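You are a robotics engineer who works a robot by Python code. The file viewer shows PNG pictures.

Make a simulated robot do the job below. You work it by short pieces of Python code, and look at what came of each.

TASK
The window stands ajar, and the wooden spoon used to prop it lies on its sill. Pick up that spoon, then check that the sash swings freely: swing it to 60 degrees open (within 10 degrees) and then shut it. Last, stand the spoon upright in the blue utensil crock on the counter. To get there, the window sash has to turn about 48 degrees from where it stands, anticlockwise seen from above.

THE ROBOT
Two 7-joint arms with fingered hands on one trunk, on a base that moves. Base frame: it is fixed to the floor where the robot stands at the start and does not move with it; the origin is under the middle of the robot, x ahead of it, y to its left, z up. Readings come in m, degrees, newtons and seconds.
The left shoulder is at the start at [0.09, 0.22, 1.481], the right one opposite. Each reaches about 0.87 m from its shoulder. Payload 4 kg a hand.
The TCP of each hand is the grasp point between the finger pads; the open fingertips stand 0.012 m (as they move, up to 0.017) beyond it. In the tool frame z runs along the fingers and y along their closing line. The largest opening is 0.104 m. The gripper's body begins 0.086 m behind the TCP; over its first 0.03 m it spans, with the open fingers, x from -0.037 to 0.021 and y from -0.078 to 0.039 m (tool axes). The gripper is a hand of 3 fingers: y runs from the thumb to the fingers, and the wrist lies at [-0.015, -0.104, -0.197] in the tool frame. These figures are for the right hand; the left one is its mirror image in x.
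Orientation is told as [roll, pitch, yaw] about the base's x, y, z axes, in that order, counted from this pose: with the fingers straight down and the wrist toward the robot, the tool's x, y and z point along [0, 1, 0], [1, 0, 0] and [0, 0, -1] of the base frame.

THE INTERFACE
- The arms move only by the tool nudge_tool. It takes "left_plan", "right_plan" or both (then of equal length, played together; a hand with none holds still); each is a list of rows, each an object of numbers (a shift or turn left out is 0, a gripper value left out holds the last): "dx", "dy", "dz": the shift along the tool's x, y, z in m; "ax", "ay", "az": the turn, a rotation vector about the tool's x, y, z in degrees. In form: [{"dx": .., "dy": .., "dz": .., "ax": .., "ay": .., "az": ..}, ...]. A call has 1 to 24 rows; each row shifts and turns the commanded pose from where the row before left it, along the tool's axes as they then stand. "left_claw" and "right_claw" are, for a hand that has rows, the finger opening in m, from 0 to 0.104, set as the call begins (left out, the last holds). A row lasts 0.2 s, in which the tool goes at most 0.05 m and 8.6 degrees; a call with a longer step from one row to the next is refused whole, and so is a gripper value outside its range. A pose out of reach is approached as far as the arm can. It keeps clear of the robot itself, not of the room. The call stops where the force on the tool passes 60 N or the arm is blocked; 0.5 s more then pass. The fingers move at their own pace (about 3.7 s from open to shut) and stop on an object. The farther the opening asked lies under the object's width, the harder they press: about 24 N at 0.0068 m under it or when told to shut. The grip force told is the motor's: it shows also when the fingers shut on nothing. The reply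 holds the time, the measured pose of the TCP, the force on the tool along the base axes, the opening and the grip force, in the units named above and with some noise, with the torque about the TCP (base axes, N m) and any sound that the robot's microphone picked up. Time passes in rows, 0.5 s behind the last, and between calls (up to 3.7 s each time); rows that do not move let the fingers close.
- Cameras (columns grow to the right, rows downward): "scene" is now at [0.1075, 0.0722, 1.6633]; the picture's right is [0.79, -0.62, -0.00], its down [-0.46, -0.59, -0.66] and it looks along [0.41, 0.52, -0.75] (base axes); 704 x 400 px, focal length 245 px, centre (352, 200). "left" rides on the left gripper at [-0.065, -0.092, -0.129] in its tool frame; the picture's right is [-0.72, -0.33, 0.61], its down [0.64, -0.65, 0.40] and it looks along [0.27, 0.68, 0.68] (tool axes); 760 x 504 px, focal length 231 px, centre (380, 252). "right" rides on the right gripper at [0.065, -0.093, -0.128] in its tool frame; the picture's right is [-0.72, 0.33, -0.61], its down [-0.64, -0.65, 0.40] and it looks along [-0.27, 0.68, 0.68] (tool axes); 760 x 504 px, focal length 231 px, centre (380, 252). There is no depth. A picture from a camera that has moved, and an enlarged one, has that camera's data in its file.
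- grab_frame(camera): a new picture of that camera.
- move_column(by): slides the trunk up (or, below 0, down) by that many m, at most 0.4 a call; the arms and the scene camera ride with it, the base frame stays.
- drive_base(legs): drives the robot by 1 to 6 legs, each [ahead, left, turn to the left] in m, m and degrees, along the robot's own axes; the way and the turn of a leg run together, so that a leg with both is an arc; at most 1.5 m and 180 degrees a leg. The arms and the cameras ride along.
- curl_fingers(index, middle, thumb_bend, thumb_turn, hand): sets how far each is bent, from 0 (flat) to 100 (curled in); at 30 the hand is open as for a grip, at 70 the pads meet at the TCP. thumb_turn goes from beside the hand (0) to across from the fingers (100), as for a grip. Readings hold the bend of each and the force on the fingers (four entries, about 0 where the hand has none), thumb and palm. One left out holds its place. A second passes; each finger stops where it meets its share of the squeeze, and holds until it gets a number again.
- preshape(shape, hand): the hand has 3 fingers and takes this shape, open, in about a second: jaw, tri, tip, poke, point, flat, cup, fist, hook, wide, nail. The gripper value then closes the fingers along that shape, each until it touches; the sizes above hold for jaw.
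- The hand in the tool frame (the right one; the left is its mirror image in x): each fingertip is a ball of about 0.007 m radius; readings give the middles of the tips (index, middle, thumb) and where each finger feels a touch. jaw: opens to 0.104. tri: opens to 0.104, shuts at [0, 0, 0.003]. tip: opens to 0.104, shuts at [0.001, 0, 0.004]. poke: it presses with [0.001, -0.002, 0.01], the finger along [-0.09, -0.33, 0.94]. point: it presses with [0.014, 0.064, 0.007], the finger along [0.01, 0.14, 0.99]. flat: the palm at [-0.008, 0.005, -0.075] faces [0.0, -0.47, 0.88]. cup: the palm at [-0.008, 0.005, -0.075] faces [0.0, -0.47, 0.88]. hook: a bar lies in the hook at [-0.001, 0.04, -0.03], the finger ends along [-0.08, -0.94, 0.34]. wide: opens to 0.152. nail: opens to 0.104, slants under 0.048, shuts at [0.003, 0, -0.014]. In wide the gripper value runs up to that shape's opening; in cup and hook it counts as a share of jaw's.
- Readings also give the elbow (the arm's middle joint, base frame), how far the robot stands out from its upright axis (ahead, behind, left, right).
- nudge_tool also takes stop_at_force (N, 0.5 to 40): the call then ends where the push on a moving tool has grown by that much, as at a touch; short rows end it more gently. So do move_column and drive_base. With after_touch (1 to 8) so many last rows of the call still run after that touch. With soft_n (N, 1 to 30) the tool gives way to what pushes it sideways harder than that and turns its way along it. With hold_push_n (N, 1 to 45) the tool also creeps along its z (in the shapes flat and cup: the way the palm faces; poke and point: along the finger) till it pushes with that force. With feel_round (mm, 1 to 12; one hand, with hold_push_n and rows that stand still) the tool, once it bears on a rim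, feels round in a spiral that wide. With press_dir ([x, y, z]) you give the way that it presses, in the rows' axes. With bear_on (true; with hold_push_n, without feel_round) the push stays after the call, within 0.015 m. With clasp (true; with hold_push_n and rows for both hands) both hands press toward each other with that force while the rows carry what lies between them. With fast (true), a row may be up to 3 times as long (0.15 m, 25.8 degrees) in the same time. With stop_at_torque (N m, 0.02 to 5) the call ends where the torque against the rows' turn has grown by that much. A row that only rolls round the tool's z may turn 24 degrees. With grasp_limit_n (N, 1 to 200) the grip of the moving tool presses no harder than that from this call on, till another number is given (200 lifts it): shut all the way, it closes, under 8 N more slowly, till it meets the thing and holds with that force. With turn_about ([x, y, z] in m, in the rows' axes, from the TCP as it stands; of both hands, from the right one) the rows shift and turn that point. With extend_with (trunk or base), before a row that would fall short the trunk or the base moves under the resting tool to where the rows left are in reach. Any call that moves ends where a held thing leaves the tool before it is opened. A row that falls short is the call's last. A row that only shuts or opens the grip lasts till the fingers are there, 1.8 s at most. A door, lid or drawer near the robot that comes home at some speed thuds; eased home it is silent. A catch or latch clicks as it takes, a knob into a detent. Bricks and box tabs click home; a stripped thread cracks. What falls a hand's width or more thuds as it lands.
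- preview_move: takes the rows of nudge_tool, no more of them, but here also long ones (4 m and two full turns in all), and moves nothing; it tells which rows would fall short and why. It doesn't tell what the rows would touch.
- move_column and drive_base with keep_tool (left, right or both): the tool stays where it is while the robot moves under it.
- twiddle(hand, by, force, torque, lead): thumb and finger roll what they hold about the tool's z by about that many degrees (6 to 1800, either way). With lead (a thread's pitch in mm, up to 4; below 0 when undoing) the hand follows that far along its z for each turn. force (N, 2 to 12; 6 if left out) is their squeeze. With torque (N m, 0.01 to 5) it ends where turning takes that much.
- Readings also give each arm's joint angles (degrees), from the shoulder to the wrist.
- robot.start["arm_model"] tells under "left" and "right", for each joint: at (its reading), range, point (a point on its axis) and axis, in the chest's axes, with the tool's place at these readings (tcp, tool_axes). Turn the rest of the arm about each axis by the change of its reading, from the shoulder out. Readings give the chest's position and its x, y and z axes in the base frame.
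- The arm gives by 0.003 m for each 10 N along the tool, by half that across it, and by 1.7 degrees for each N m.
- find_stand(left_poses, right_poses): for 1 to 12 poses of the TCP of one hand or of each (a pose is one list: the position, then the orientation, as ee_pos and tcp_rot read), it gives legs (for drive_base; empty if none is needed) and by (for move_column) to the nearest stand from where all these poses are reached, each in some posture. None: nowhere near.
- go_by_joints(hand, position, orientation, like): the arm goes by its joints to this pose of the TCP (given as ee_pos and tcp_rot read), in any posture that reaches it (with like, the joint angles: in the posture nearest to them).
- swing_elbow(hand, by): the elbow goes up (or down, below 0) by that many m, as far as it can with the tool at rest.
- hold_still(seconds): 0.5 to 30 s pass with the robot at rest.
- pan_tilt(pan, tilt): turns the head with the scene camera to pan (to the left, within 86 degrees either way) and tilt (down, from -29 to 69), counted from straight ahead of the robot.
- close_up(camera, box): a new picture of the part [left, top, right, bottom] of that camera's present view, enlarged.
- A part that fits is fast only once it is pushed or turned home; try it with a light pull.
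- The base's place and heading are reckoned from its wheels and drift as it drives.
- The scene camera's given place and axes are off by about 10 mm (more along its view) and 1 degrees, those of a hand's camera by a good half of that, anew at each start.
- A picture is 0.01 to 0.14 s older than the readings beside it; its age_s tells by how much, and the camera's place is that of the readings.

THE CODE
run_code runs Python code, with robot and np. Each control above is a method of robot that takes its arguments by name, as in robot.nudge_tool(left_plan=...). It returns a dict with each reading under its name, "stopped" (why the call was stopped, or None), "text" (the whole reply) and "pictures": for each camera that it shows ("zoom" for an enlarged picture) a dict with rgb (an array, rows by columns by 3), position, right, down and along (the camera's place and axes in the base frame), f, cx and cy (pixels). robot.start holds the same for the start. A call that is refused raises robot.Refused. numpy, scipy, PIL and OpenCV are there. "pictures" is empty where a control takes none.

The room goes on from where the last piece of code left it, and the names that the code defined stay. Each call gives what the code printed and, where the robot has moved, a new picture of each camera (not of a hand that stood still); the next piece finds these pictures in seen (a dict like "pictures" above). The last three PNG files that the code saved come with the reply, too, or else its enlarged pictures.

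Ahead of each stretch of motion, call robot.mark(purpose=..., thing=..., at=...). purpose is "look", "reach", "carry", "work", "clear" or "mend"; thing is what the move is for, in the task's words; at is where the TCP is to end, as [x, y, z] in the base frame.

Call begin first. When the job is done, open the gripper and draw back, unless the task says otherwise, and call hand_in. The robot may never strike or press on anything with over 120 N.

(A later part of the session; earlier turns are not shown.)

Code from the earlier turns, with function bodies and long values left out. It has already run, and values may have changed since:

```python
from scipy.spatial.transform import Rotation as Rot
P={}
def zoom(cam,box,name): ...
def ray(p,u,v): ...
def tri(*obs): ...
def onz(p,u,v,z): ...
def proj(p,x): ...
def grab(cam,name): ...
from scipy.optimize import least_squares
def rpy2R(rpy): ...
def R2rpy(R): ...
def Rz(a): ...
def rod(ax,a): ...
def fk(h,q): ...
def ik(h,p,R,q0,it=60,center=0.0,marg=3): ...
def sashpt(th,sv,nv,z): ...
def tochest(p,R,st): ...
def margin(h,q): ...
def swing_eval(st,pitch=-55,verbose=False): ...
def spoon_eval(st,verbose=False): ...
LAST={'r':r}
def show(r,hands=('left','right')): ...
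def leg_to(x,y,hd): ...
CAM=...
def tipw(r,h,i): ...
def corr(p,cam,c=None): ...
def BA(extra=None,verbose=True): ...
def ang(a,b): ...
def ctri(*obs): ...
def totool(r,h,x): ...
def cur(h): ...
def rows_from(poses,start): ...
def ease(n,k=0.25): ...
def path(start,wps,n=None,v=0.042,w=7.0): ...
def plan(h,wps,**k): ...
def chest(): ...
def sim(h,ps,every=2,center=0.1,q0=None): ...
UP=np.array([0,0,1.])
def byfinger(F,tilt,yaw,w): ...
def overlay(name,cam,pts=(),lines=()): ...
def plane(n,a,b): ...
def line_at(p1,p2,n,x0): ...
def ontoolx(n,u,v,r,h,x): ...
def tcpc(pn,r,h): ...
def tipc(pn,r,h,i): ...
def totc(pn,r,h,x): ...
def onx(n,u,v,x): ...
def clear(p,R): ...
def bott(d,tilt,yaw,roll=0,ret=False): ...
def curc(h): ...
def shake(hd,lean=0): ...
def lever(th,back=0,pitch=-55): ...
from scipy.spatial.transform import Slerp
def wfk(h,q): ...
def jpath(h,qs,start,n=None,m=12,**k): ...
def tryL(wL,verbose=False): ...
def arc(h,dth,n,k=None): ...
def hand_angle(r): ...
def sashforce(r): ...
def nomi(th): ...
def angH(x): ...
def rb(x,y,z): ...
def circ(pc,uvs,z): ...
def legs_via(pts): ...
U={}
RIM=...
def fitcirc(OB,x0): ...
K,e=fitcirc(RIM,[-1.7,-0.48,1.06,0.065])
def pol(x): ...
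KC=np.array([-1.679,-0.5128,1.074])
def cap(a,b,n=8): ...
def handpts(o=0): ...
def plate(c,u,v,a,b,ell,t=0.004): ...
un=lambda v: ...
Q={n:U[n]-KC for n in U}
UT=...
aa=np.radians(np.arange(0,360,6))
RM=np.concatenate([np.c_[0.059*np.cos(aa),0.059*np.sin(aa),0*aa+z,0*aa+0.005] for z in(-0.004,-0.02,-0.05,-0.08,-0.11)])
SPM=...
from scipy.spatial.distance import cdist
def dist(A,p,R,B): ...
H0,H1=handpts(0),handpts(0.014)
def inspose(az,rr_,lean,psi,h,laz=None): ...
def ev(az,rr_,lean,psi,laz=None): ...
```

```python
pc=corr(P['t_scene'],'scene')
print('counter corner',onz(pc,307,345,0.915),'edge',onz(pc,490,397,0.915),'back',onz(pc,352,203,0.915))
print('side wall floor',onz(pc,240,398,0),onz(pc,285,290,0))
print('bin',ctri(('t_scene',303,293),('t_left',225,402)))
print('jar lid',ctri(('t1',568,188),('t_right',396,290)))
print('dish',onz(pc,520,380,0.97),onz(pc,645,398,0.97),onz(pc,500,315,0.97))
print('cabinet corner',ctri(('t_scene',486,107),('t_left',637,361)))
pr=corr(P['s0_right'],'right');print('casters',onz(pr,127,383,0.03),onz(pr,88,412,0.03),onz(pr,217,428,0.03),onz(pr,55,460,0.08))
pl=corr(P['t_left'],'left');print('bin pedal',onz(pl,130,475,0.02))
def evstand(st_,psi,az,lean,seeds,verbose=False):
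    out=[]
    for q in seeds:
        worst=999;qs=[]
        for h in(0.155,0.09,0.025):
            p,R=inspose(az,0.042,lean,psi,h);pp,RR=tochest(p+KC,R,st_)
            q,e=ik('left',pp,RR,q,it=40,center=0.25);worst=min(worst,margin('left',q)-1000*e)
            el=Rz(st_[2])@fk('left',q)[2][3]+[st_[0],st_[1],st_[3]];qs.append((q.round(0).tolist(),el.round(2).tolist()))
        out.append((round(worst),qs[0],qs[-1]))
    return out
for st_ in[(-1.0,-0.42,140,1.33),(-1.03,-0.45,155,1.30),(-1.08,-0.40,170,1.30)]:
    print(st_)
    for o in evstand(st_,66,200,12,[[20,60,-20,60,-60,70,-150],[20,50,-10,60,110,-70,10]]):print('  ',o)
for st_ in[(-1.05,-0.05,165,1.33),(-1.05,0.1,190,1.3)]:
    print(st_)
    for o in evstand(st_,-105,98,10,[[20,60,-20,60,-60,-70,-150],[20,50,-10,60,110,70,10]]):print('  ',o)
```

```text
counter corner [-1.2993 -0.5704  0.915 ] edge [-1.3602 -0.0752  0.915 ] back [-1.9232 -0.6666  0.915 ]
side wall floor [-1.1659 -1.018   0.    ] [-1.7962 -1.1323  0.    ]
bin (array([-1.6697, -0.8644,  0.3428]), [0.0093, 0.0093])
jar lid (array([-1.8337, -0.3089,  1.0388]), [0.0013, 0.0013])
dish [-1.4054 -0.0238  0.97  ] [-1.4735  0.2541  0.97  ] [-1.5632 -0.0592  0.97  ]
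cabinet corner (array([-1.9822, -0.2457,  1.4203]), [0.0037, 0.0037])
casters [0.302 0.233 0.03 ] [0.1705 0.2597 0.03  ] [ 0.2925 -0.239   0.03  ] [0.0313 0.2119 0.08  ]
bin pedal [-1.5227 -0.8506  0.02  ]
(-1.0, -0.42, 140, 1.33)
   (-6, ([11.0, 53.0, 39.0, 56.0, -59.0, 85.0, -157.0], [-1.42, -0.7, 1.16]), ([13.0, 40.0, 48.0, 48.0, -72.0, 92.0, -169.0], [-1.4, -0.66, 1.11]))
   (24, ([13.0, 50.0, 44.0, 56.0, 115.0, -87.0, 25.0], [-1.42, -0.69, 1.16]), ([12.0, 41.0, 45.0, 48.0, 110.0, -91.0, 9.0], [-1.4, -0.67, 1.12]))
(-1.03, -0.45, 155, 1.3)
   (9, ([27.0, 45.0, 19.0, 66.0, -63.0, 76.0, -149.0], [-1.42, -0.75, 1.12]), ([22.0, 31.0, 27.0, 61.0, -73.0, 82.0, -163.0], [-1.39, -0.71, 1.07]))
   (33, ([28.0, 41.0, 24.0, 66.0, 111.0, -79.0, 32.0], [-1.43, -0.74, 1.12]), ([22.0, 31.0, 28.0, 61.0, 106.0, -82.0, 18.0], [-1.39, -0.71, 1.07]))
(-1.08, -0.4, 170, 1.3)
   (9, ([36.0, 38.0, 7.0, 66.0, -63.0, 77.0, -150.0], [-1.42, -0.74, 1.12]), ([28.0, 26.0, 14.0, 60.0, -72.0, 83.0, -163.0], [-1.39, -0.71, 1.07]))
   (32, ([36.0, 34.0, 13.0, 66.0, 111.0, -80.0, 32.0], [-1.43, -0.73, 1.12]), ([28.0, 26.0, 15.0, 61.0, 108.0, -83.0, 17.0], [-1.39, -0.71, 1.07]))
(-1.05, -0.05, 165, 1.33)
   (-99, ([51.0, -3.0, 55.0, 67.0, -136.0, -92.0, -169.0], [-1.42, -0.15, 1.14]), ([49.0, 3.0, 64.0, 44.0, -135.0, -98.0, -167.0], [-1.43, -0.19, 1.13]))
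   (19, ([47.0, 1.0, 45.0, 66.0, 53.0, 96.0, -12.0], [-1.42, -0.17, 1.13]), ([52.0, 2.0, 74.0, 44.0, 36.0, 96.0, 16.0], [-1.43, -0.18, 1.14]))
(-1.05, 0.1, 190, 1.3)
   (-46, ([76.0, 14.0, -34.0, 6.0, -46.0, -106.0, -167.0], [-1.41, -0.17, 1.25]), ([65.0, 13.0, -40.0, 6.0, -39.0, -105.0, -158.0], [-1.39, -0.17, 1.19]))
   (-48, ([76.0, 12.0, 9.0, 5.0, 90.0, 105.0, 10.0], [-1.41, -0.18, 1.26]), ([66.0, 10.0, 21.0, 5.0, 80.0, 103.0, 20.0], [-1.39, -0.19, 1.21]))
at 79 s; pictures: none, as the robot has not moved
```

```python
def shakeR(hd):
    z=Rz(hd)[:,0];return np.array([UP,np.cross(z,UP),z]).T
MX=np.array([-1,1,1,1]);HR0,HR1=H0*MX,H1*MX
DG=0.184
def spoonR(bw):
    return np.concatenate([cap([-DG,0,0.002,.007],[0.025,0,0.002,.0055],24),plate(np.array([0.068,0,0.002]),np.array([1.,0,0]),bw,0.044,0.026,True,0.006)])
def insR(az,rr_,lean,psi,h):
    R=Rot.from_rotvec(Rz(az+90)[:,0]*np.radians(lean)).as_matrix()@shakeR(psi);ax=R[:,0]
    return Rz(az)[:,0]*rr_+ax*h/ax[2]-R@[0,0,0.002],R
for psi in(-140,-130,-120,-110,-100,-90):
    SR=spoonR(shakeR(psi).T@Rz(19)[:,0]);best=[]
    for az in range(62,115,6):
        for lean in(7,11):
            ch=min([dist(HR0,*insR(az,0.042,lean,psi,h),UT) for h in np.linspace(0.036,0.21,9)]+[dist(HR1,*insR(az,0.047,lean,psi,0.036),UT)])
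            cs=min(dist(SR,*insR(az,0.042,lean,psi,h),UT) for h in np.linspace(0.036,0.21,6))
            best.append((round(min(ch,cs+0.004)*1000,1),round(ch*1000,1),round(cs*1000,1),az,lean))
    print(psi,[tuple(map(float,max(b for b in best if b[4]==l))) for l in(7,11)])
HO=np.array([-1.50,-0.46,1.22])
rowsL,psL=plan('left',[(HO,shake(125))],n=16)
RH=shakeR(-110);pre=HO+0.058*UP-0.05*RH[:,2]
rowsR,psR=plan('right',[(pre,RH)],n=16)
sim('left',psL,5)
fut=[(HO+0.058*UP,RH)]+[(insR(86,0.042,10,-110,h)[0]+KC,insR(86,0.042,10,-110,h)[1]) for h in(0.215,0.15,0.09,0.03)]
sim('right',psR+fut,3)
print(robot.preview_move(left_plan=rowsL,right_plan=rowsR)['text'])
print(robot.preview_move(right_plan=rows_from(psR+fut,cur('right')))['text'])
print(max(np.linalg.norm([x['ax'],x['ay'],x['az']]) for x in rowsR))
```

```text
-140 [(-11.9, -11.9, 10.3, 80.0, 7.0), (-6.0, -6.0, 4.2, 110.0, 11.0)]
-130 [(-4.9, -4.9, 2.7, 110.0, 7.0), (2.3, 2.3, 4.2, 110.0, 11.0)]
-120 [(4.5, 4.5, 2.7, 110.0, 7.0), (9.7, 11.1, 5.7, 104.0, 11.0)]
-110 [(10.2, 10.2, 7.8, 98.0, 7.0), (12.9, 13.1, 8.9, 92.0, 11.0)]
-100 [(13.9, 13.9, 10.3, 92.0, 7.0), (13.9, 13.9, 10.4, 86.0, 11.0)]
-90 [(14.7, 14.7, 12.7, 86.0, 7.0), (14.4, 18.0, 10.4, 86.0, 11.0)]
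0 [-1.271 -0.763  1.198] [ -38.   50.   -6.  115. -130.  -24.  -99.] 0.0 elb [-0.76 -0.74  1.33] wr [-1.05 -0.77  1.18]
5 [-1.35  -0.658  1.206] [ -23.   46.  -18.  119. -109.  -15. -127.] 0.0 elb [-0.83 -0.74  1.28] wr [-1.13 -0.7   1.19]
10 [-1.433 -0.548  1.214] [ -12.   22.  -19.  115. -124.    7. -128.] 0.0 elb [-0.9  -0.65  1.2 ] wr [-1.22 -0.62  1.2 ]
15 [-1.5  -0.46  1.22] [  -0.   12.  -24.  105. -131.   12. -127.] 0.0 elb [-0.99 -0.61  1.18] wr [-1.3  -0.56  1.2 ]
0 [-1.502 -0.25   1.197] [ 51.  86. -83. 131.  -4. -32.  93.] 0.0 elb [-1.3   0.13  1.51] wr [-1.38 -0.13  1.35]
3 [-1.498 -0.283  1.213] [ 33.  82. -64. 131.  -9. -29. 108.] 0.0 elb [-1.28  0.14  1.46] wr [-1.38 -0.14  1.33]
6 [-1.494 -0.318  1.231] [ 14.  69. -42. 129. -10. -28. 113.] 0.0 elb [-1.24  0.14  1.38] wr [-1.37 -0.15  1.32]
9 [-1.49  -0.354  1.248] [  1.  48. -29. 128.  -7. -27. 107.] 0.0 elb [-1.18  0.09  1.27] wr [-1.35 -0.18  1.29]
12 [-1.486 -0.389  1.266] [ -7.  24. -23. 126.  -6. -24. 102.] 0.0 elb [-1.11 -0.    1.2 ] wr [-1.33 -0.23  1.27]
15 [-1.483 -0.413  1.278] [-11.   8. -22. 124.  -6. -21. 100.] 0.0 elb [-1.07 -0.08  1.18] wr [-1.32 -0.26  1.26]
18 [-1.674 -0.443  1.224] [ 19.   8. -14.  75.  10.   5. 100.] 0.0 elb [-1.23 -0.13  1.2 ] wr [-1.51 -0.3   1.18]
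20 [-1.675 -0.464  1.104] [ 30.   3. -20.  36.  16.  33.  98.] 0.0 elb [-1.28 -0.18  1.23] wr [-1.51 -0.32  1.06]
every row is in reach
left fingertips at the last pose, as now bent (base frame): [[-1.506, -0.461, 1.226], [-1.507, -0.462, 1.208], [-1.488, -0.451, 1.22]]
right fingertips at the last pose, as now bent (base frame): [[-1.511, -0.406, 1.284], [-1.511, -0.406, 1.267], [-1.455, -0.426, 1.278]]
every row is in reach
right fingertips at the last pose, as now bent (base frame): [[-1.704, -0.456, 1.109], [-1.704, -0.459, 1.092], [-1.647, -0.476, 1.106]]
6.91881326505601
at 79 s; pictures: scene
```

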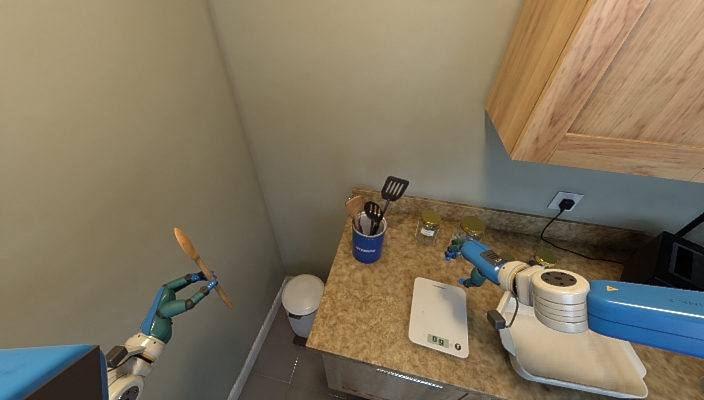

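```python
HO=np.array([-1.49,-0.45,1.22]);PSI=-104
rowsL,psL=plan('left',[(HO,shake(125))],n=16)
RH=shakeR(PSI);RL=shake(125)
pre=HO+RL@np.array([-0.058,-0.005,0.003])-0.04*RH[:,2]
rowsR,psR=plan('right',[(pre,RH)],n=16)
fut=[(HO+0.058*UP,RH)]+[(insR(90,0.042,9,PSI,h)[0]+KC,insR(90,0.042,9,PSI,h)[1]) for h in(0.215,0.15,0.09,0.025)]
pv=robot.preview_move(right_plan=rows_from(psR+fut,cur('right')));print(pv['text'])
pv2=robot.preview_move(left_plan=rowsL,right_plan=rowsR);print(pv2['text'])
if 'every row is in reach' in pv['text'] and 'every row is in reach' in pv2['text']:
    robot.mark(purpose="carry",thing="wooden spoon",at=HO.tolist())
    show(robot.nudge_tool(left_plan=rowsL,right_plan=rowsR,right_claw=0.034))
    R16=LAST['r'];print(R16['right_fingertips'])
    u,v=proj(corr(P['t_scene'],'scene'),HO+0.02*UP);zoom('scene',[int(u-85),int(v-62),int(u+85),int(v+48)],'u1');CAM['u1']=('scene',1)
```

```text
every row is in reach
right fingertips at the last pose, as now bent (base frame): [[-1.708, -0.46, 1.104], [-1.708, -0.463, 1.088], [-1.65, -0.475, 1.1]]
every row is in reach
left fingertips at the last pose, as now bent (base frame): [[-1.496, -0.451, 1.226], [-1.497, -0.452, 1.208], [-1.477, -0.441, 1.22]]
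right fingertips at the last pose, as now bent (base frame): [[-1.507, -0.402, 1.284], [-1.507, -0.402, 1.267], [-1.449, -0.416, 1.278]]
t 83.1 stopped None base [-0.9657, -0.318, -164.9] chest [-0.9692, -0.3227, 1.496]
left ee_pos=[-1.4887, -0.4508, 1.219] tcp_rot=[-89.9, 0.5, -145.2] ft_force=[-0.2, -0.3, -0.4] moment=[-0.01, 0.01, -0.02] width=0.006 grasp_force=13.6 finger forces=[7.9, 4.6, 0.0, 0.0, 12.5, 0.1] joint angles=[-2.0, 12.9, -26.0, 107.4, -141.8, 11.2, -116.7] elbow=[-0.9737, -0.6195, 1.1799]
right ee_pos=[-1.4788, -0.4059, 1.278] tcp_rot=[89.7, -0.3, 166.2] ft_force=[1.4, -0.5, -0.4] moment=[-0.02, 0.02, 0.02] width=0.0332 grasp_force=0.0 finger forces=[0.0, 0.1, 0.0, 0.1, 0.0, 0.1] joint angles=[-0.9, 34.0, -33.0, 124.9, -32.5, -23.9, 148.0] elbow=[-1.1574, 0.0282, 1.2206]
  > left_touch: [[-0.0071, 0.0023, 0.0037], [0.0115, 0.0026, 0.0035], [-0.0014, -0.0101, 0.003]]
  > left joints allow a turn about the tool's z of: [120.0, -50.0]
  > right joints allow a turn about the tool's z of: [120.0, -320.0]
[[0.0054, 0.0243, 0.0038], [-0.0111, 0.0244, 0.003], [0.0, -0.0251, 0.0035]]
u1 (400, 704, 3) {'f': 892.5, 'cx': 272.0, 'cy': 94.5}
at 83 s; pictures: scene, right, left, u1.png
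```

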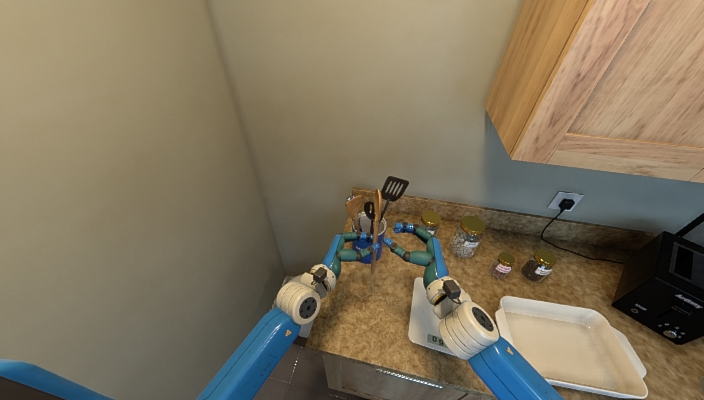

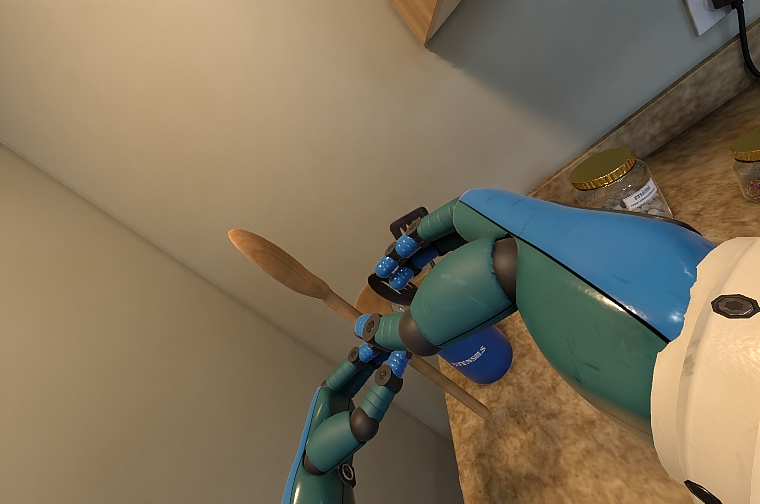

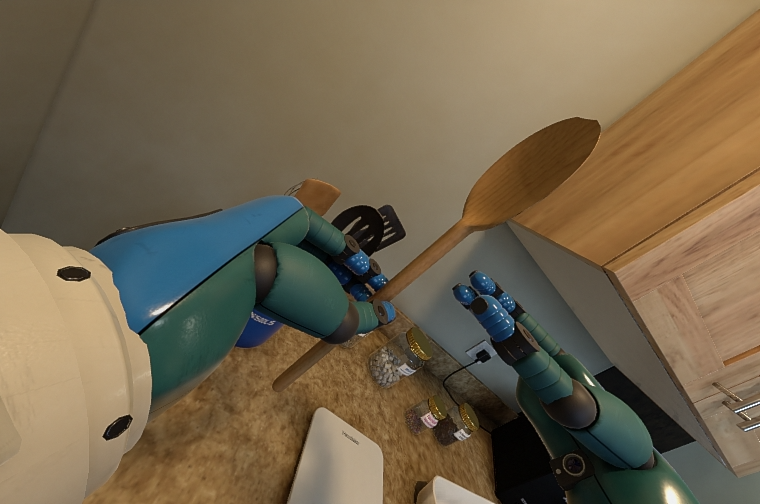

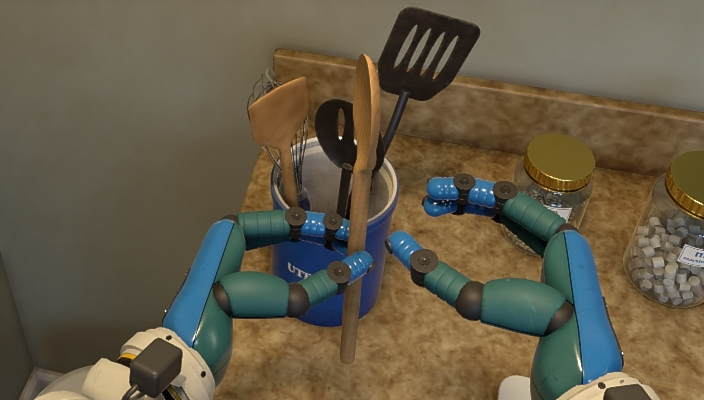

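```python
for k,v in seen.items(): P['u_'+k]=v;CAM['u_'+k]=(k,1)
zoom('right',[300,245,450,365],'u2');zoom('left',[370,205,540,345],'u3');CAM['u2']=('right',1);CAM['u3']=('left',1)
tips=[tipc('u2',R16,'right',i) for i in range(3)]
for n,cn in(('u2','right'),('u3','left'),('u1','scene')):overlay(n,cn,tips);print([proj(corr(P[n],cn),t).round(0).tolist() for t in tips])
for n,o in dict(end=[('u1',348,358),('u_right',488,417),('u_left',279,385)],top=[('u1',364,55),('u_right',229,233),('u_left',599,123)],neck=[('u_right',326,294),('u_left',469,224)]).items():
    x,e=ctri(*o);print(n,x,e,totc('u2',R16,'right',x),totc('u3',R16,'left',x))
```

```text
u2 (504, 760, 3) {'f': 970.5, 'cx': 401.0, 'cy': 29.4}
u3 (504, 760, 3) {'f': 831.8, 'cx': 110.0, 'cy': 169.2}
[[422.0, 103.0], [486.0, 154.0], [349.0, 352.0]]
[[465.0, 262.0], [405.0, 309.0], [487.0, 357.0]]
[[435.0, 187.0], [433.0, 205.0], [398.0, 243.0]]
end [-1.4848 -0.4415  1.0934] [0.0014, 0.0013, 0.0008] [-0.1858 -0.0049  0.0382] [ 0.126  -0.0057  0.0045]
top [-1.4847 -0.4507  1.3882] [0.0046, 0.0027, 0.0044] [ 0.1091 -0.0056  0.0456] [-0.1688 -0.0031 -0.0037]
neck [-1.4884 -0.4468  1.3043] [0.0005, 0.0005] [ 0.0251 -0.0015  0.0431] [-0.0849 -0.0015  0.0018]
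at 83 s; pictures: u2.png, u3.png, u1.png
```

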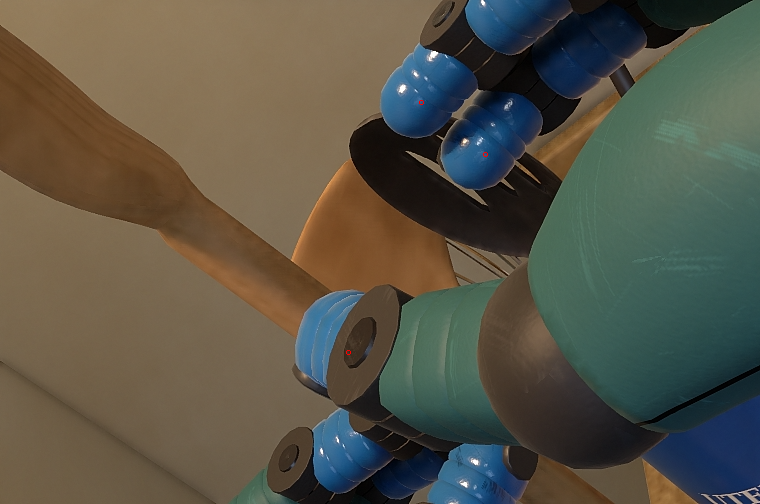

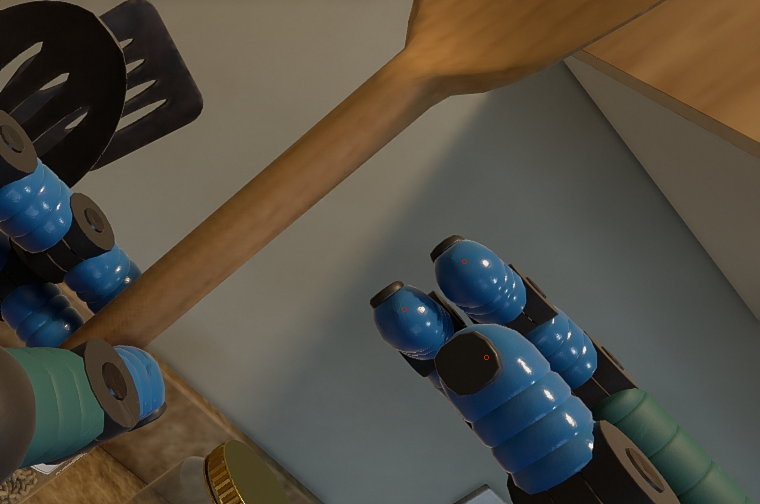

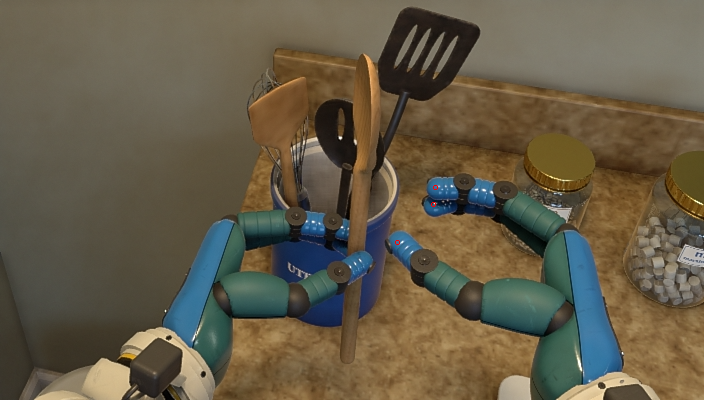

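```python
off=[]
for i,o in enumerate([[('u2',416,103),('u3',467,269),('u1',438,188)],[('u2',474,156),('u3',404,313),('u1',434,206)],[('u2',340,348),('u3',485,370),('u1',398,244)]]):
    x,e=ctri(*o);off.append(totc('u2',R16,'right',x)-np.array(R16['right_fingertips'][i]));print(off[-1].round(4),e)
off=np.mean(off,0)
st=curc('right')
x=line_at(plane('u2',(180,216),(305,308)),plane('u3',(130,322),(405,90)),UP,st[0]);xt=st[1].T@(x-st[0])-off;print('handle in tool',xt.round(4))
tg=st[0]+st[1]@np.array([0.002,xt[1],xt[2]-0.0022])
ps=path(st,[(tg,st[1])],n=5);rows=rows_from(ps,st)
pv=robot.preview_move(right_plan=rows);print(pv['text'])
if 'every row is in reach' in pv['text']:
    robot.mark(purpose="reach",thing="wooden spoon",at=tg.tolist())
    show(robot.nudge_tool(right_plan=rows));R17=LAST['r'];print(R17['right_fingertips'])
    zoom('scene',[335,205,425,270],'v1');zoom('right',[300,230,450,350],'v2');zoom('left',[370,205,540,345],'v3');CAM['v2']=('right',1);CAM['v3']=('left',1);CAM['v1']=('scene',1)
    print(tg,tcpc('v2',R17,'right'),totc('v2',R17,'right',x)-off)
```

```text
[ 0.0005 -0.0008 -0.0013] [0.0012, 0.0011, 0.001]
[ 0.0008 -0.0015 -0.0001] [0.0015, 0.0012, 0.001]
[ 0.0001 -0.0006 -0.0006] [0.0017, 0.0017, 0.0001]
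handle in tool [-0.0002 -0.0018  0.0432]
every row is in reach
right fingertips at the last pose, as now bent (base frame): [[-1.511, -0.444, 1.286], [-1.51, -0.443, 1.269], [-1.463, -0.455, 1.28]]
t 84.8 stopped None base [-0.9657, -0.318, -164.9] chest [-0.9693, -0.3228, 1.496]
left ee_pos=[-1.4889, -0.4512, 1.2194] tcp_rot=[-89.9, 0.5, -145.2] ft_force=[-0.2, 0.4, -0.1] moment=[-0.02, 0.0, 0.03] width=0.0054 grasp_force=14.0 finger forces=[7.8, 4.8, 0.0, 0.0, 12.8, 0.1] joint angles=[-2.0, 12.9, -25.9, 107.5, -141.8, 11.3, -116.6] elbow=[-0.9737, -0.6195, 1.1799]
right ee_pos=[-1.4871, -0.4476, 1.2797] tcp_rot=[89.7, -0.3, 166.2] ft_force=[1.1, -1.3, -1.6] moment=[0.0, 0.04, 0.01] width=0.0332 grasp_force=0.0 finger forces=[0.0, 0.0, 0.0, 0.1, 0.0, 0.0] joint angles=[4.1, 28.3, -36.1, 121.0, -32.5, -27.0, 145.0] elbow=[-1.1779, -0.0063, 1.2093]
  > left_touch: [[-0.0066, 0.0024, 0.0043], [0.0121, 0.0012, 0.0027], [-0.0007, -0.0101, 0.0038]]
  > right joints allow a turn about the tool's z of: [130.0, -40.0]
[[0.0054, 0.0243, 0.0038], [-0.0111, 0.0244, 0.003], [0.0, -0.0251, 0.0035]]
v1 (400, 704, 3) {'f': 1510.4, 'cx': 179.7, 'cy': -30.8}
v2 (504, 760, 3) {'f': 970.5, 'cx': 401.0, 'cy': 92.4}
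v3 (504, 760, 3) {'f': 831.8, 'cx': 110.0, 'cy': 169.2}
[-1.48775024 -0.44470877  1.28119421] [-1.48709885 -0.44550765  1.28011853] [-0.00116667  0.00086667  0.00156667]
at 85 s; pictures: scene, right, v1.png, v2.png, v3.png
```

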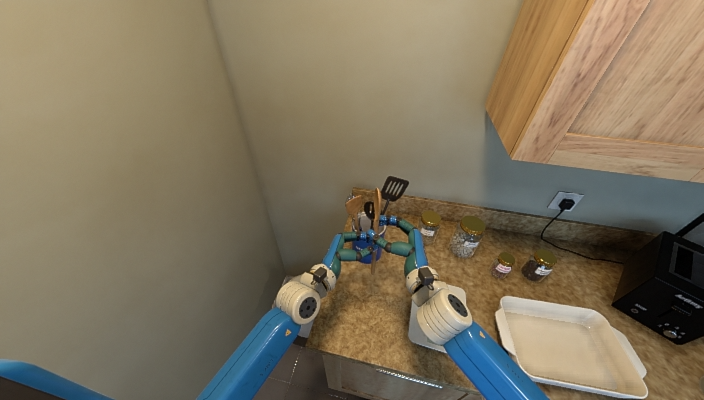

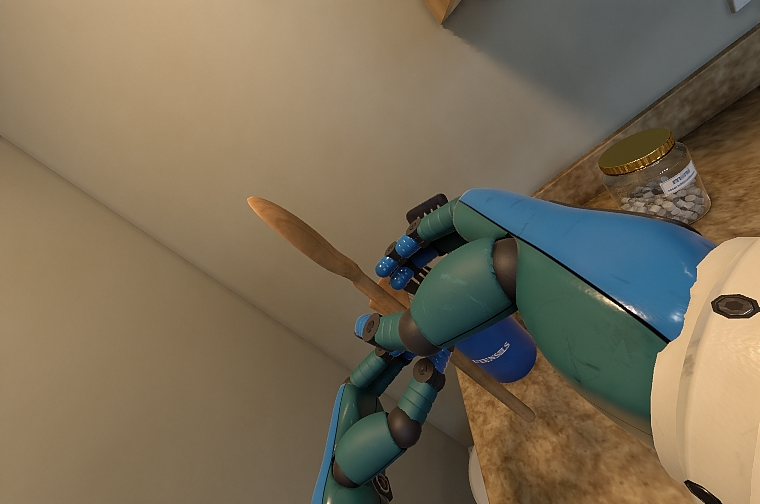

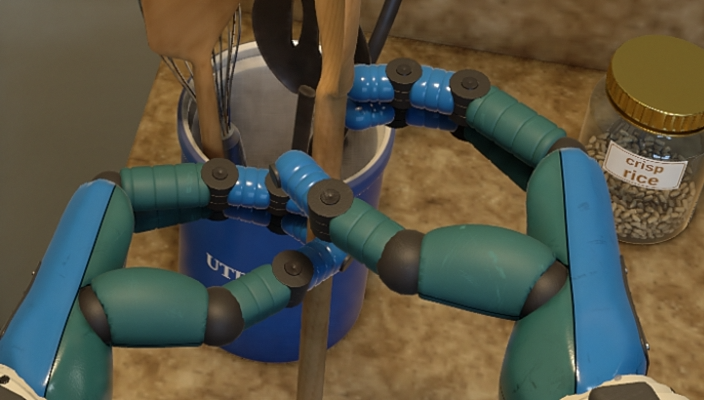

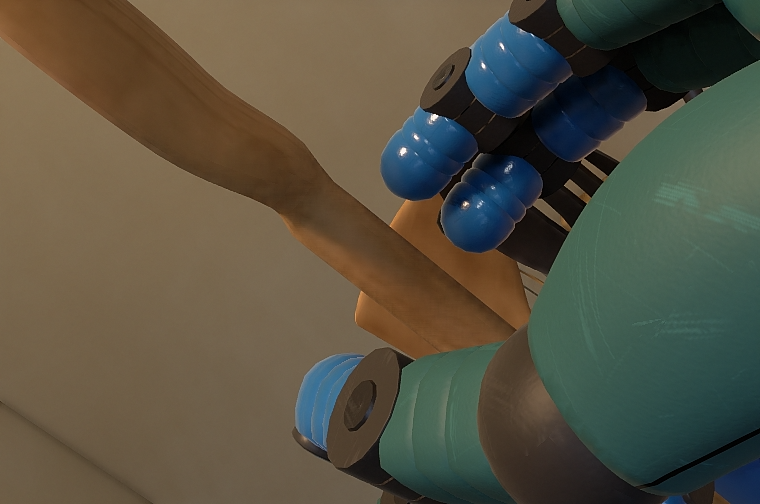

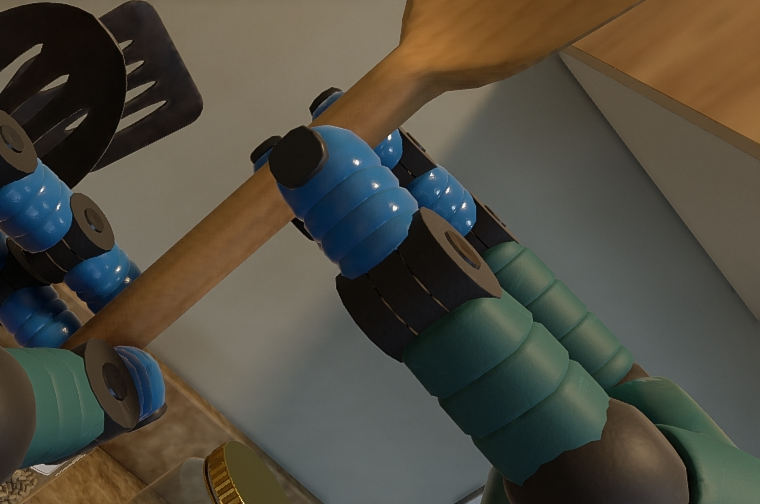

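```python
show(robot.nudge_tool(right_plan=[{}],right_claw=0.0,grasp_limit_n=14));R18=LAST['r'];print(R18['right_fingertips'],R18['right_bend'])
zoom('scene',[335,205,425,270],'w1');zoom('right',[300,230,450,350],'w2');zoom('left',[370,205,540,345],'w3')
```

```text
t 86.7 stopped None base [-0.9657, -0.318, -164.9] chest [-0.9693, -0.3229, 1.496]
left ee_pos=[-1.4885, -0.452, 1.2207] tcp_rot=[-89.9, 0.5, -145.2] ft_force=[0.4, -0.6, 0.0] moment=[0.01, -0.03, -0.03] width=0.0053 grasp_force=13.7 finger forces=[7.4, 4.9, 0.1, 0.1, 12.5, 0.0] joint angles=[-2.0, 12.9, -25.9, 107.5, -141.8, 11.3, -116.7] elbow=[-0.9725, -0.6217, 1.182]
right ee_pos=[-1.487, -0.4477, 1.2796] tcp_rot=[89.7, -0.3, 166.2] ft_force=[-0.6, -0.1, -0.4] moment=[-0.04, 0.01, 0.01] width=0.0083 grasp_force=14.0 finger forces=[7.9, 4.4, 0.1, 0.1, 12.1, 0.0] joint angles=[4.1, 28.3, -36.1, 121.0, -32.5, -27.0, 145.0] elbow=[-1.1779, -0.0063, 1.2093]
  > left_touch: [[-0.0058, 0.0018, 0.0037], [0.0114, 0.0013, 0.0026], [-0.0004, -0.0094, 0.003]]
  > right_touch: [[0.0057, 0.006, 0.0031], [-0.0103, 0.0062, 0.0038], [-0.0006, -0.0053, 0.0024]]
  > right joints allow a turn about the tool's z of: [130.0, -40.0]
[[0.0064, 0.0111, 0.0051], [-0.0111, 0.0109, 0.0029], [0.0007, -0.0108, 0.0032]] [68.0, 68.0, 68.0, 100.0]
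w1 (400, 704, 3) {'f': 1510.4, 'cx': 179.7, 'cy': -30.8}
w2 (504, 760, 3) {'f': 970.5, 'cx': 401.0, 'cy': 92.4}
w3 (504, 760, 3) {'f': 831.8, 'cx': 110.0, 'cy': 169.2}
at 87 s; pictures: scene, right, w1.png, w2.png, w3.png
```

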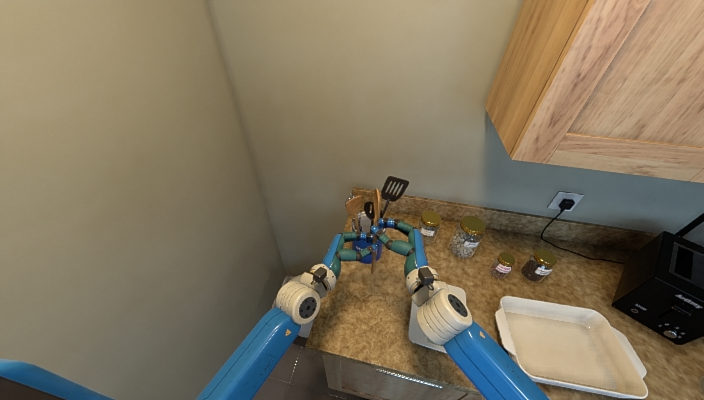

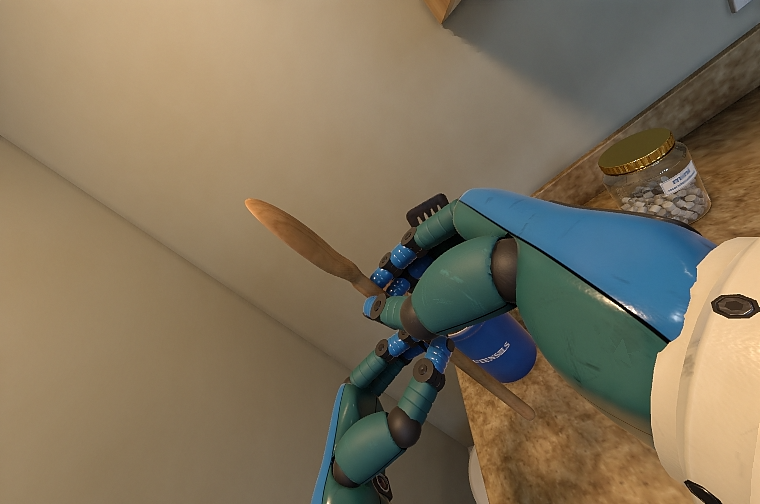

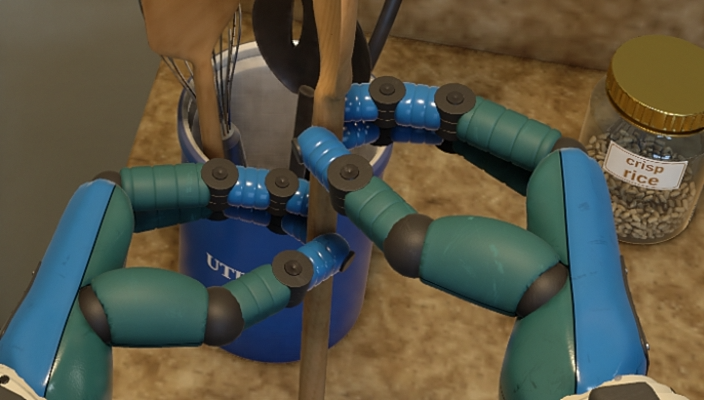

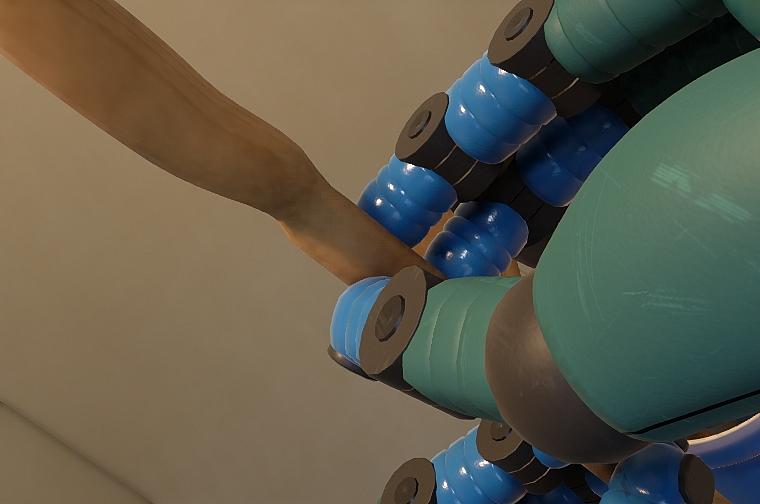

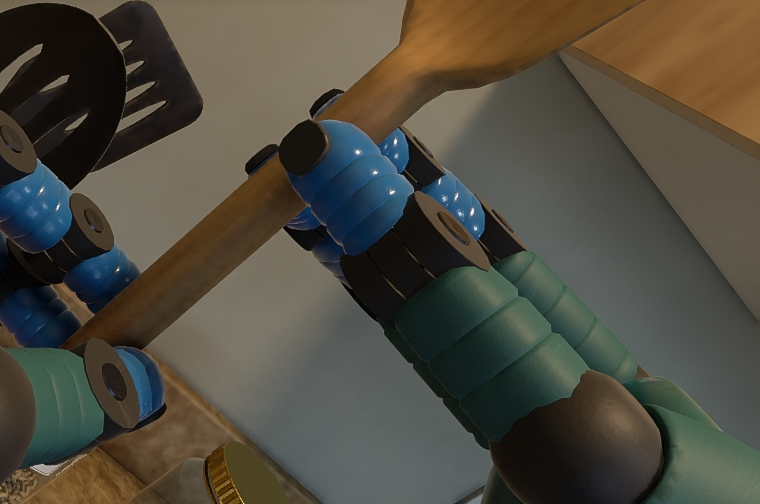

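```python
endL=([-1.36,-0.68,1.22],shake(153))
robot.mark(purpose="clear",thing="wooden spoon",at=endL[0])
rr=robot.nudge_tool(left_plan=[{}],left_claw=0.04);show(rr)
if rr['left_width']>0.033 and rr['right_grasp_force']>10 and min(rr['right_finger forces'][:2])>2:
    st=cur('left');rows,ps=plan('left',[(st[0]-0.05*st[1][:,2],st[1]),endL])
    pv=robot.preview_move(left_plan=rows);print(len(rows),pv['text'])
    if 'every row is in reach' in pv['text']:
        show(robot.nudge_tool(left_plan=rows));R19=LAST['r']
        grab('right','x2');CAM['x2']=('right',1);zoom('scene',[320,175,440,305],'x1');CAM['x1']=('scene',1)
```

```text
t 88.0 stopped None base [-0.9657, -0.318, -164.9] chest [-0.9693, -0.3229, 1.496]
left ee_pos=[-1.4885, -0.452, 1.2207] tcp_rot=[-89.9, 0.5, -145.2] ft_force=[0.2, -0.2, 0.7] moment=[-0.03, 0.01, -0.02] width=0.0407 grasp_force=0.0 finger forces=[0.0, 0.0, 0.0, 0.1, 0.0, 0.0] joint angles=[-2.0, 12.9, -25.9, 107.5, -141.8, 11.3, -116.6] elbow=[-0.9763, -0.6192, 1.1798]
right ee_pos=[-1.487, -0.4477, 1.2797] tcp_rot=[89.7, -0.3, 166.2] ft_force=[0.0, 0.2, 0.8] moment=[0.02, -0.03, -0.01] width=0.0079 grasp_force=14.0 finger forces=[7.9, 4.1, 0.1, 0.1, 12.0, 0.1] joint angles=[4.1, 28.3, -36.1, 121.0, -32.5, -27.0, 145.0] elbow=[-1.1779, -0.0063, 1.2093]
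  > right_touch: [[0.0056, 0.0053, 0.0036], [-0.0111, 0.0061, 0.0026], [0.0, -0.005, 0.0025]]
  > left joints allow a turn about the tool's z of: [120.0, -50.0]
9 every row is in reach
left fingertips at the last pose, as now bent (base frame): [[-1.375, -0.701, 1.225], [-1.375, -0.701, 1.208], [-1.35, -0.653, 1.219]]
t 90.8 stopped None base [-0.9656, -0.318, -164.9] chest [-0.9679, -0.3235, 1.4954]
left ee_pos=[-1.36, -0.681, 1.2173] tcp_rot=[-90.2, -0.4, -116.9] ft_force=[-0.2, -0.7, 1.5] moment=[0.0, -0.01, -0.03] width=0.0408 grasp_force=0.1 finger forces=[0.1, 0.0, 0.0, 0.0, 0.1, 0.1] joint angles=[-28.4, 17.2, -3.6, 122.2, -139.0, 2.6, -115.8] elbow=[-0.8235, -0.6074, 1.2166]
right ee_pos=[-1.4864, -0.4474, 1.2793] tcp_rot=[89.7, -0.3, 166.2] ft_force=[-0.1, -0.3, 0.5] moment=[0.01, 0.01, 0.01] width=0.0081 grasp_force=14.2 finger forces=[8.9, 4.4, 0.0, 0.1, 13.4, 0.1] joint angles=[4.2, 28.3, -36.1, 120.8, -32.4, -27.0, 145.0] elbow=[-1.1779, -0.0063, 1.2093]
  > right_touch: [[0.0075, 0.0063, 0.0033], [-0.0108, 0.0056, 0.0032], [0.0, -0.0049, 0.0037]]
  > left joints allow a turn about the tool's z of: [110.0, -260.0]
x1 (400, 704, 3) {'f': 755.2, 'cx': 265.8, 'cy': 76.9}
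at 91 s; pictures: scene, left, x2.png, x1.png
```

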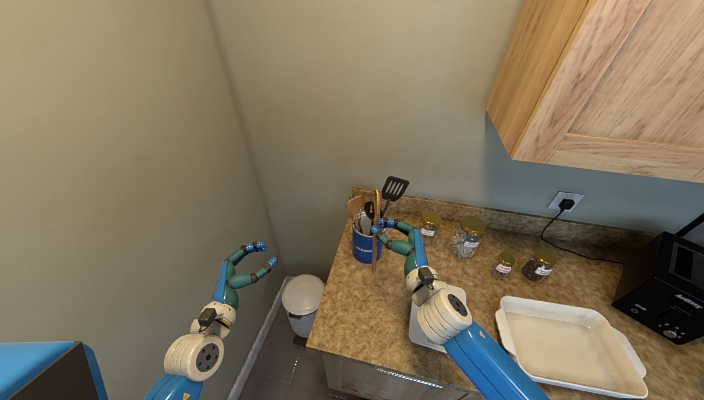

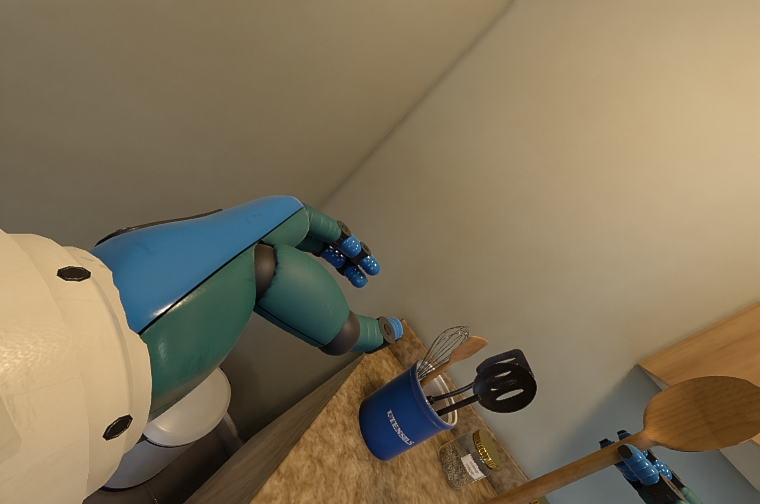

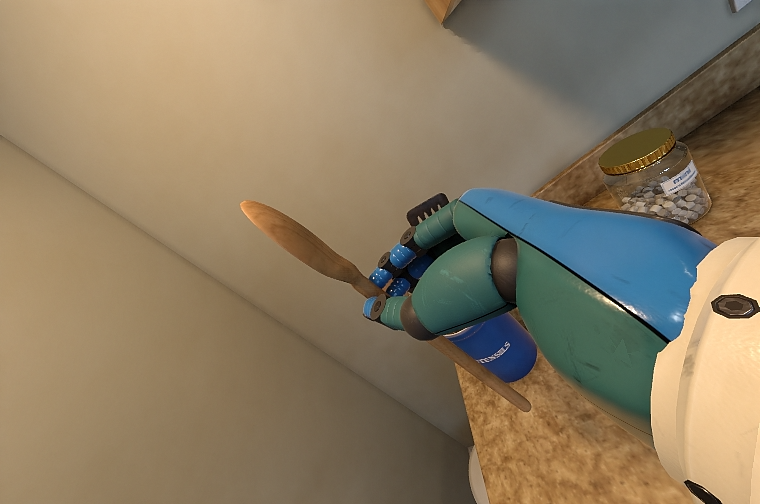

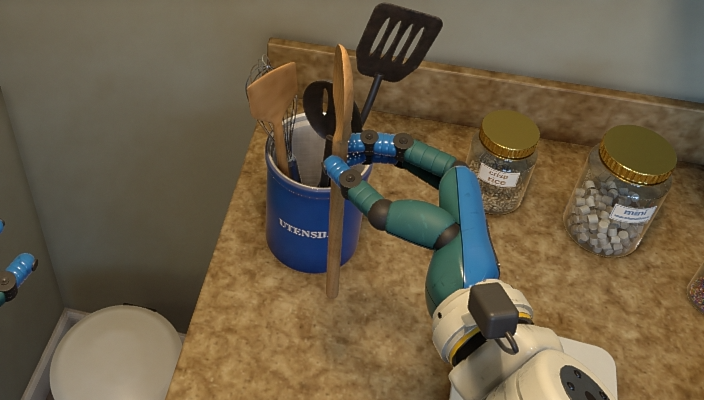

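```python
P['x3']=seen['left'];CAM['x3']=('left',1)
x,e=ctri(('x1',332,293),('x2',525,406));E=totc('x2',R19,'right',x);print(E,e)
G0=np.array([0,0.0005,0.003]);axT=un(G0-E)
def align(a,b): v=np.cross(a,b);return Rot.from_rotvec(un(v)*np.arcsin(np.linalg.norm(v))).as_matrix()
def insT(h,az=90,rr_=0.042,lean=9):
    p,R=insR(az,rr_,lean,PSI,h);g=p+R@[0,0,0.002]+KC
    R=R@align(axT,np.array([1.,0,0]));return g-R@G0,R
SR=spoonR(shakeR(PSI).T@Rz(19)[:,0]);SR[:,:3]=SR[:,:3]@align(np.array([1.,0,0]),axT).T
st=curc('right');top=insT(0.21)
ps=path(st,[([-1.60,-0.395,1.284],Slerp([0,1],Rot.from_matrix([st[1],top[1]]))(0.4).as_matrix()),top],v=0.028);rows=rows_from(ps,st)
allp=ps+[insT(h) for h in np.linspace(0.19,0.03,9)]
print([(round(dist(SR,p-KC,R,np.r_[UT,RM])*1000),round(dist(HR0,p-KC,R,np.r_[UT,RM])*1000)) for p,R in allp])
pv=robot.preview_move(right_plan=rows_from(allp,st));print(len(rows),pv['text'])
if 'every row is in reach' in pv['text'] and min(dist(SR,p-KC,R,np.r_[UT,RM]) for p,R in ps)>0.012:
    robot.mark(purpose="carry",thing="wooden spoon",at=insT(0.04)[0].tolist())
    show(robot.nudge_tool(right_plan=rows),('right',));R20=LAST['r']
    zoom('scene',[320,145,450,272],'y1');zoom('left',[370,315,600,470],'y3');zoom('right',[420,290,620,480],'y2');CAM['y1']=('scene',1);CAM['y3']=('left',1);CAM['y2']=('right',1)
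    print(top[0],tcpc('y2',R20,'right'))
```

```text
[-0.1823  0.0038 -0.0028] [0.0008, 0.0008]
[(93, 82), (85, 79), (74, 73), (61, 66), (51, 60), (39, 59), (28, 58), (23, 57), (20, 53), (22, 47), (7, 37), (5, 34), (5, 21), (5, 13), (5, 17), (5, 13), (6, 19), (6, 28), (6, 8)]
10 every row is in reach
right fingertips at the last pose, as now bent (base frame): [[-1.689, -0.463, 1.108], [-1.689, -0.466, 1.091], [-1.669, -0.469, 1.103]]
t 93.5 stopped None base [-0.9657, -0.318, -164.9] chest [-0.9693, -0.3245, 1.4956]
right ee_pos=[-1.6784, -0.4333, 1.2823] tcp_rot=[100.8, 3.3, 166.2] ft_force=[-0.4, -0.2, -0.6] moment=[0.0, 0.03, 0.02] width=0.0075 grasp_force=13.7 finger forces=[8.3, 3.7, 0.0, 0.0, 12.1, 0.1] joint angles=[22.6, 19.4, -20.4, 82.8, -18.3, -0.3, 143.6] elbow=[-1.2673, -0.0861, 1.2255]
  > right_touch: [[0.0056, 0.0059, 0.003], [-0.0102, 0.0051, 0.0028], [0.0016, -0.0054, 0.0032]]
  > right joints allow a turn about the tool's z of: [60.0, -70.0]
y1 (400, 704, 3) {'f': 773.0, 'cx': 248.1, 'cy': 173.2}
y3 (504, 760, 3) {'f': 751.3, 'cx': 38.6, 'cy': -204.9}
y2 (504, 760, 3) {'f': 612.9, 'cx': 8.6, 'cy': -100.8}
[-1.67778866 -0.4347987   1.28347852] [-1.679934   -0.43283215  1.28164878]
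at 93 s; pictures: scene, right, y1.png, y3.png, y2.png
```

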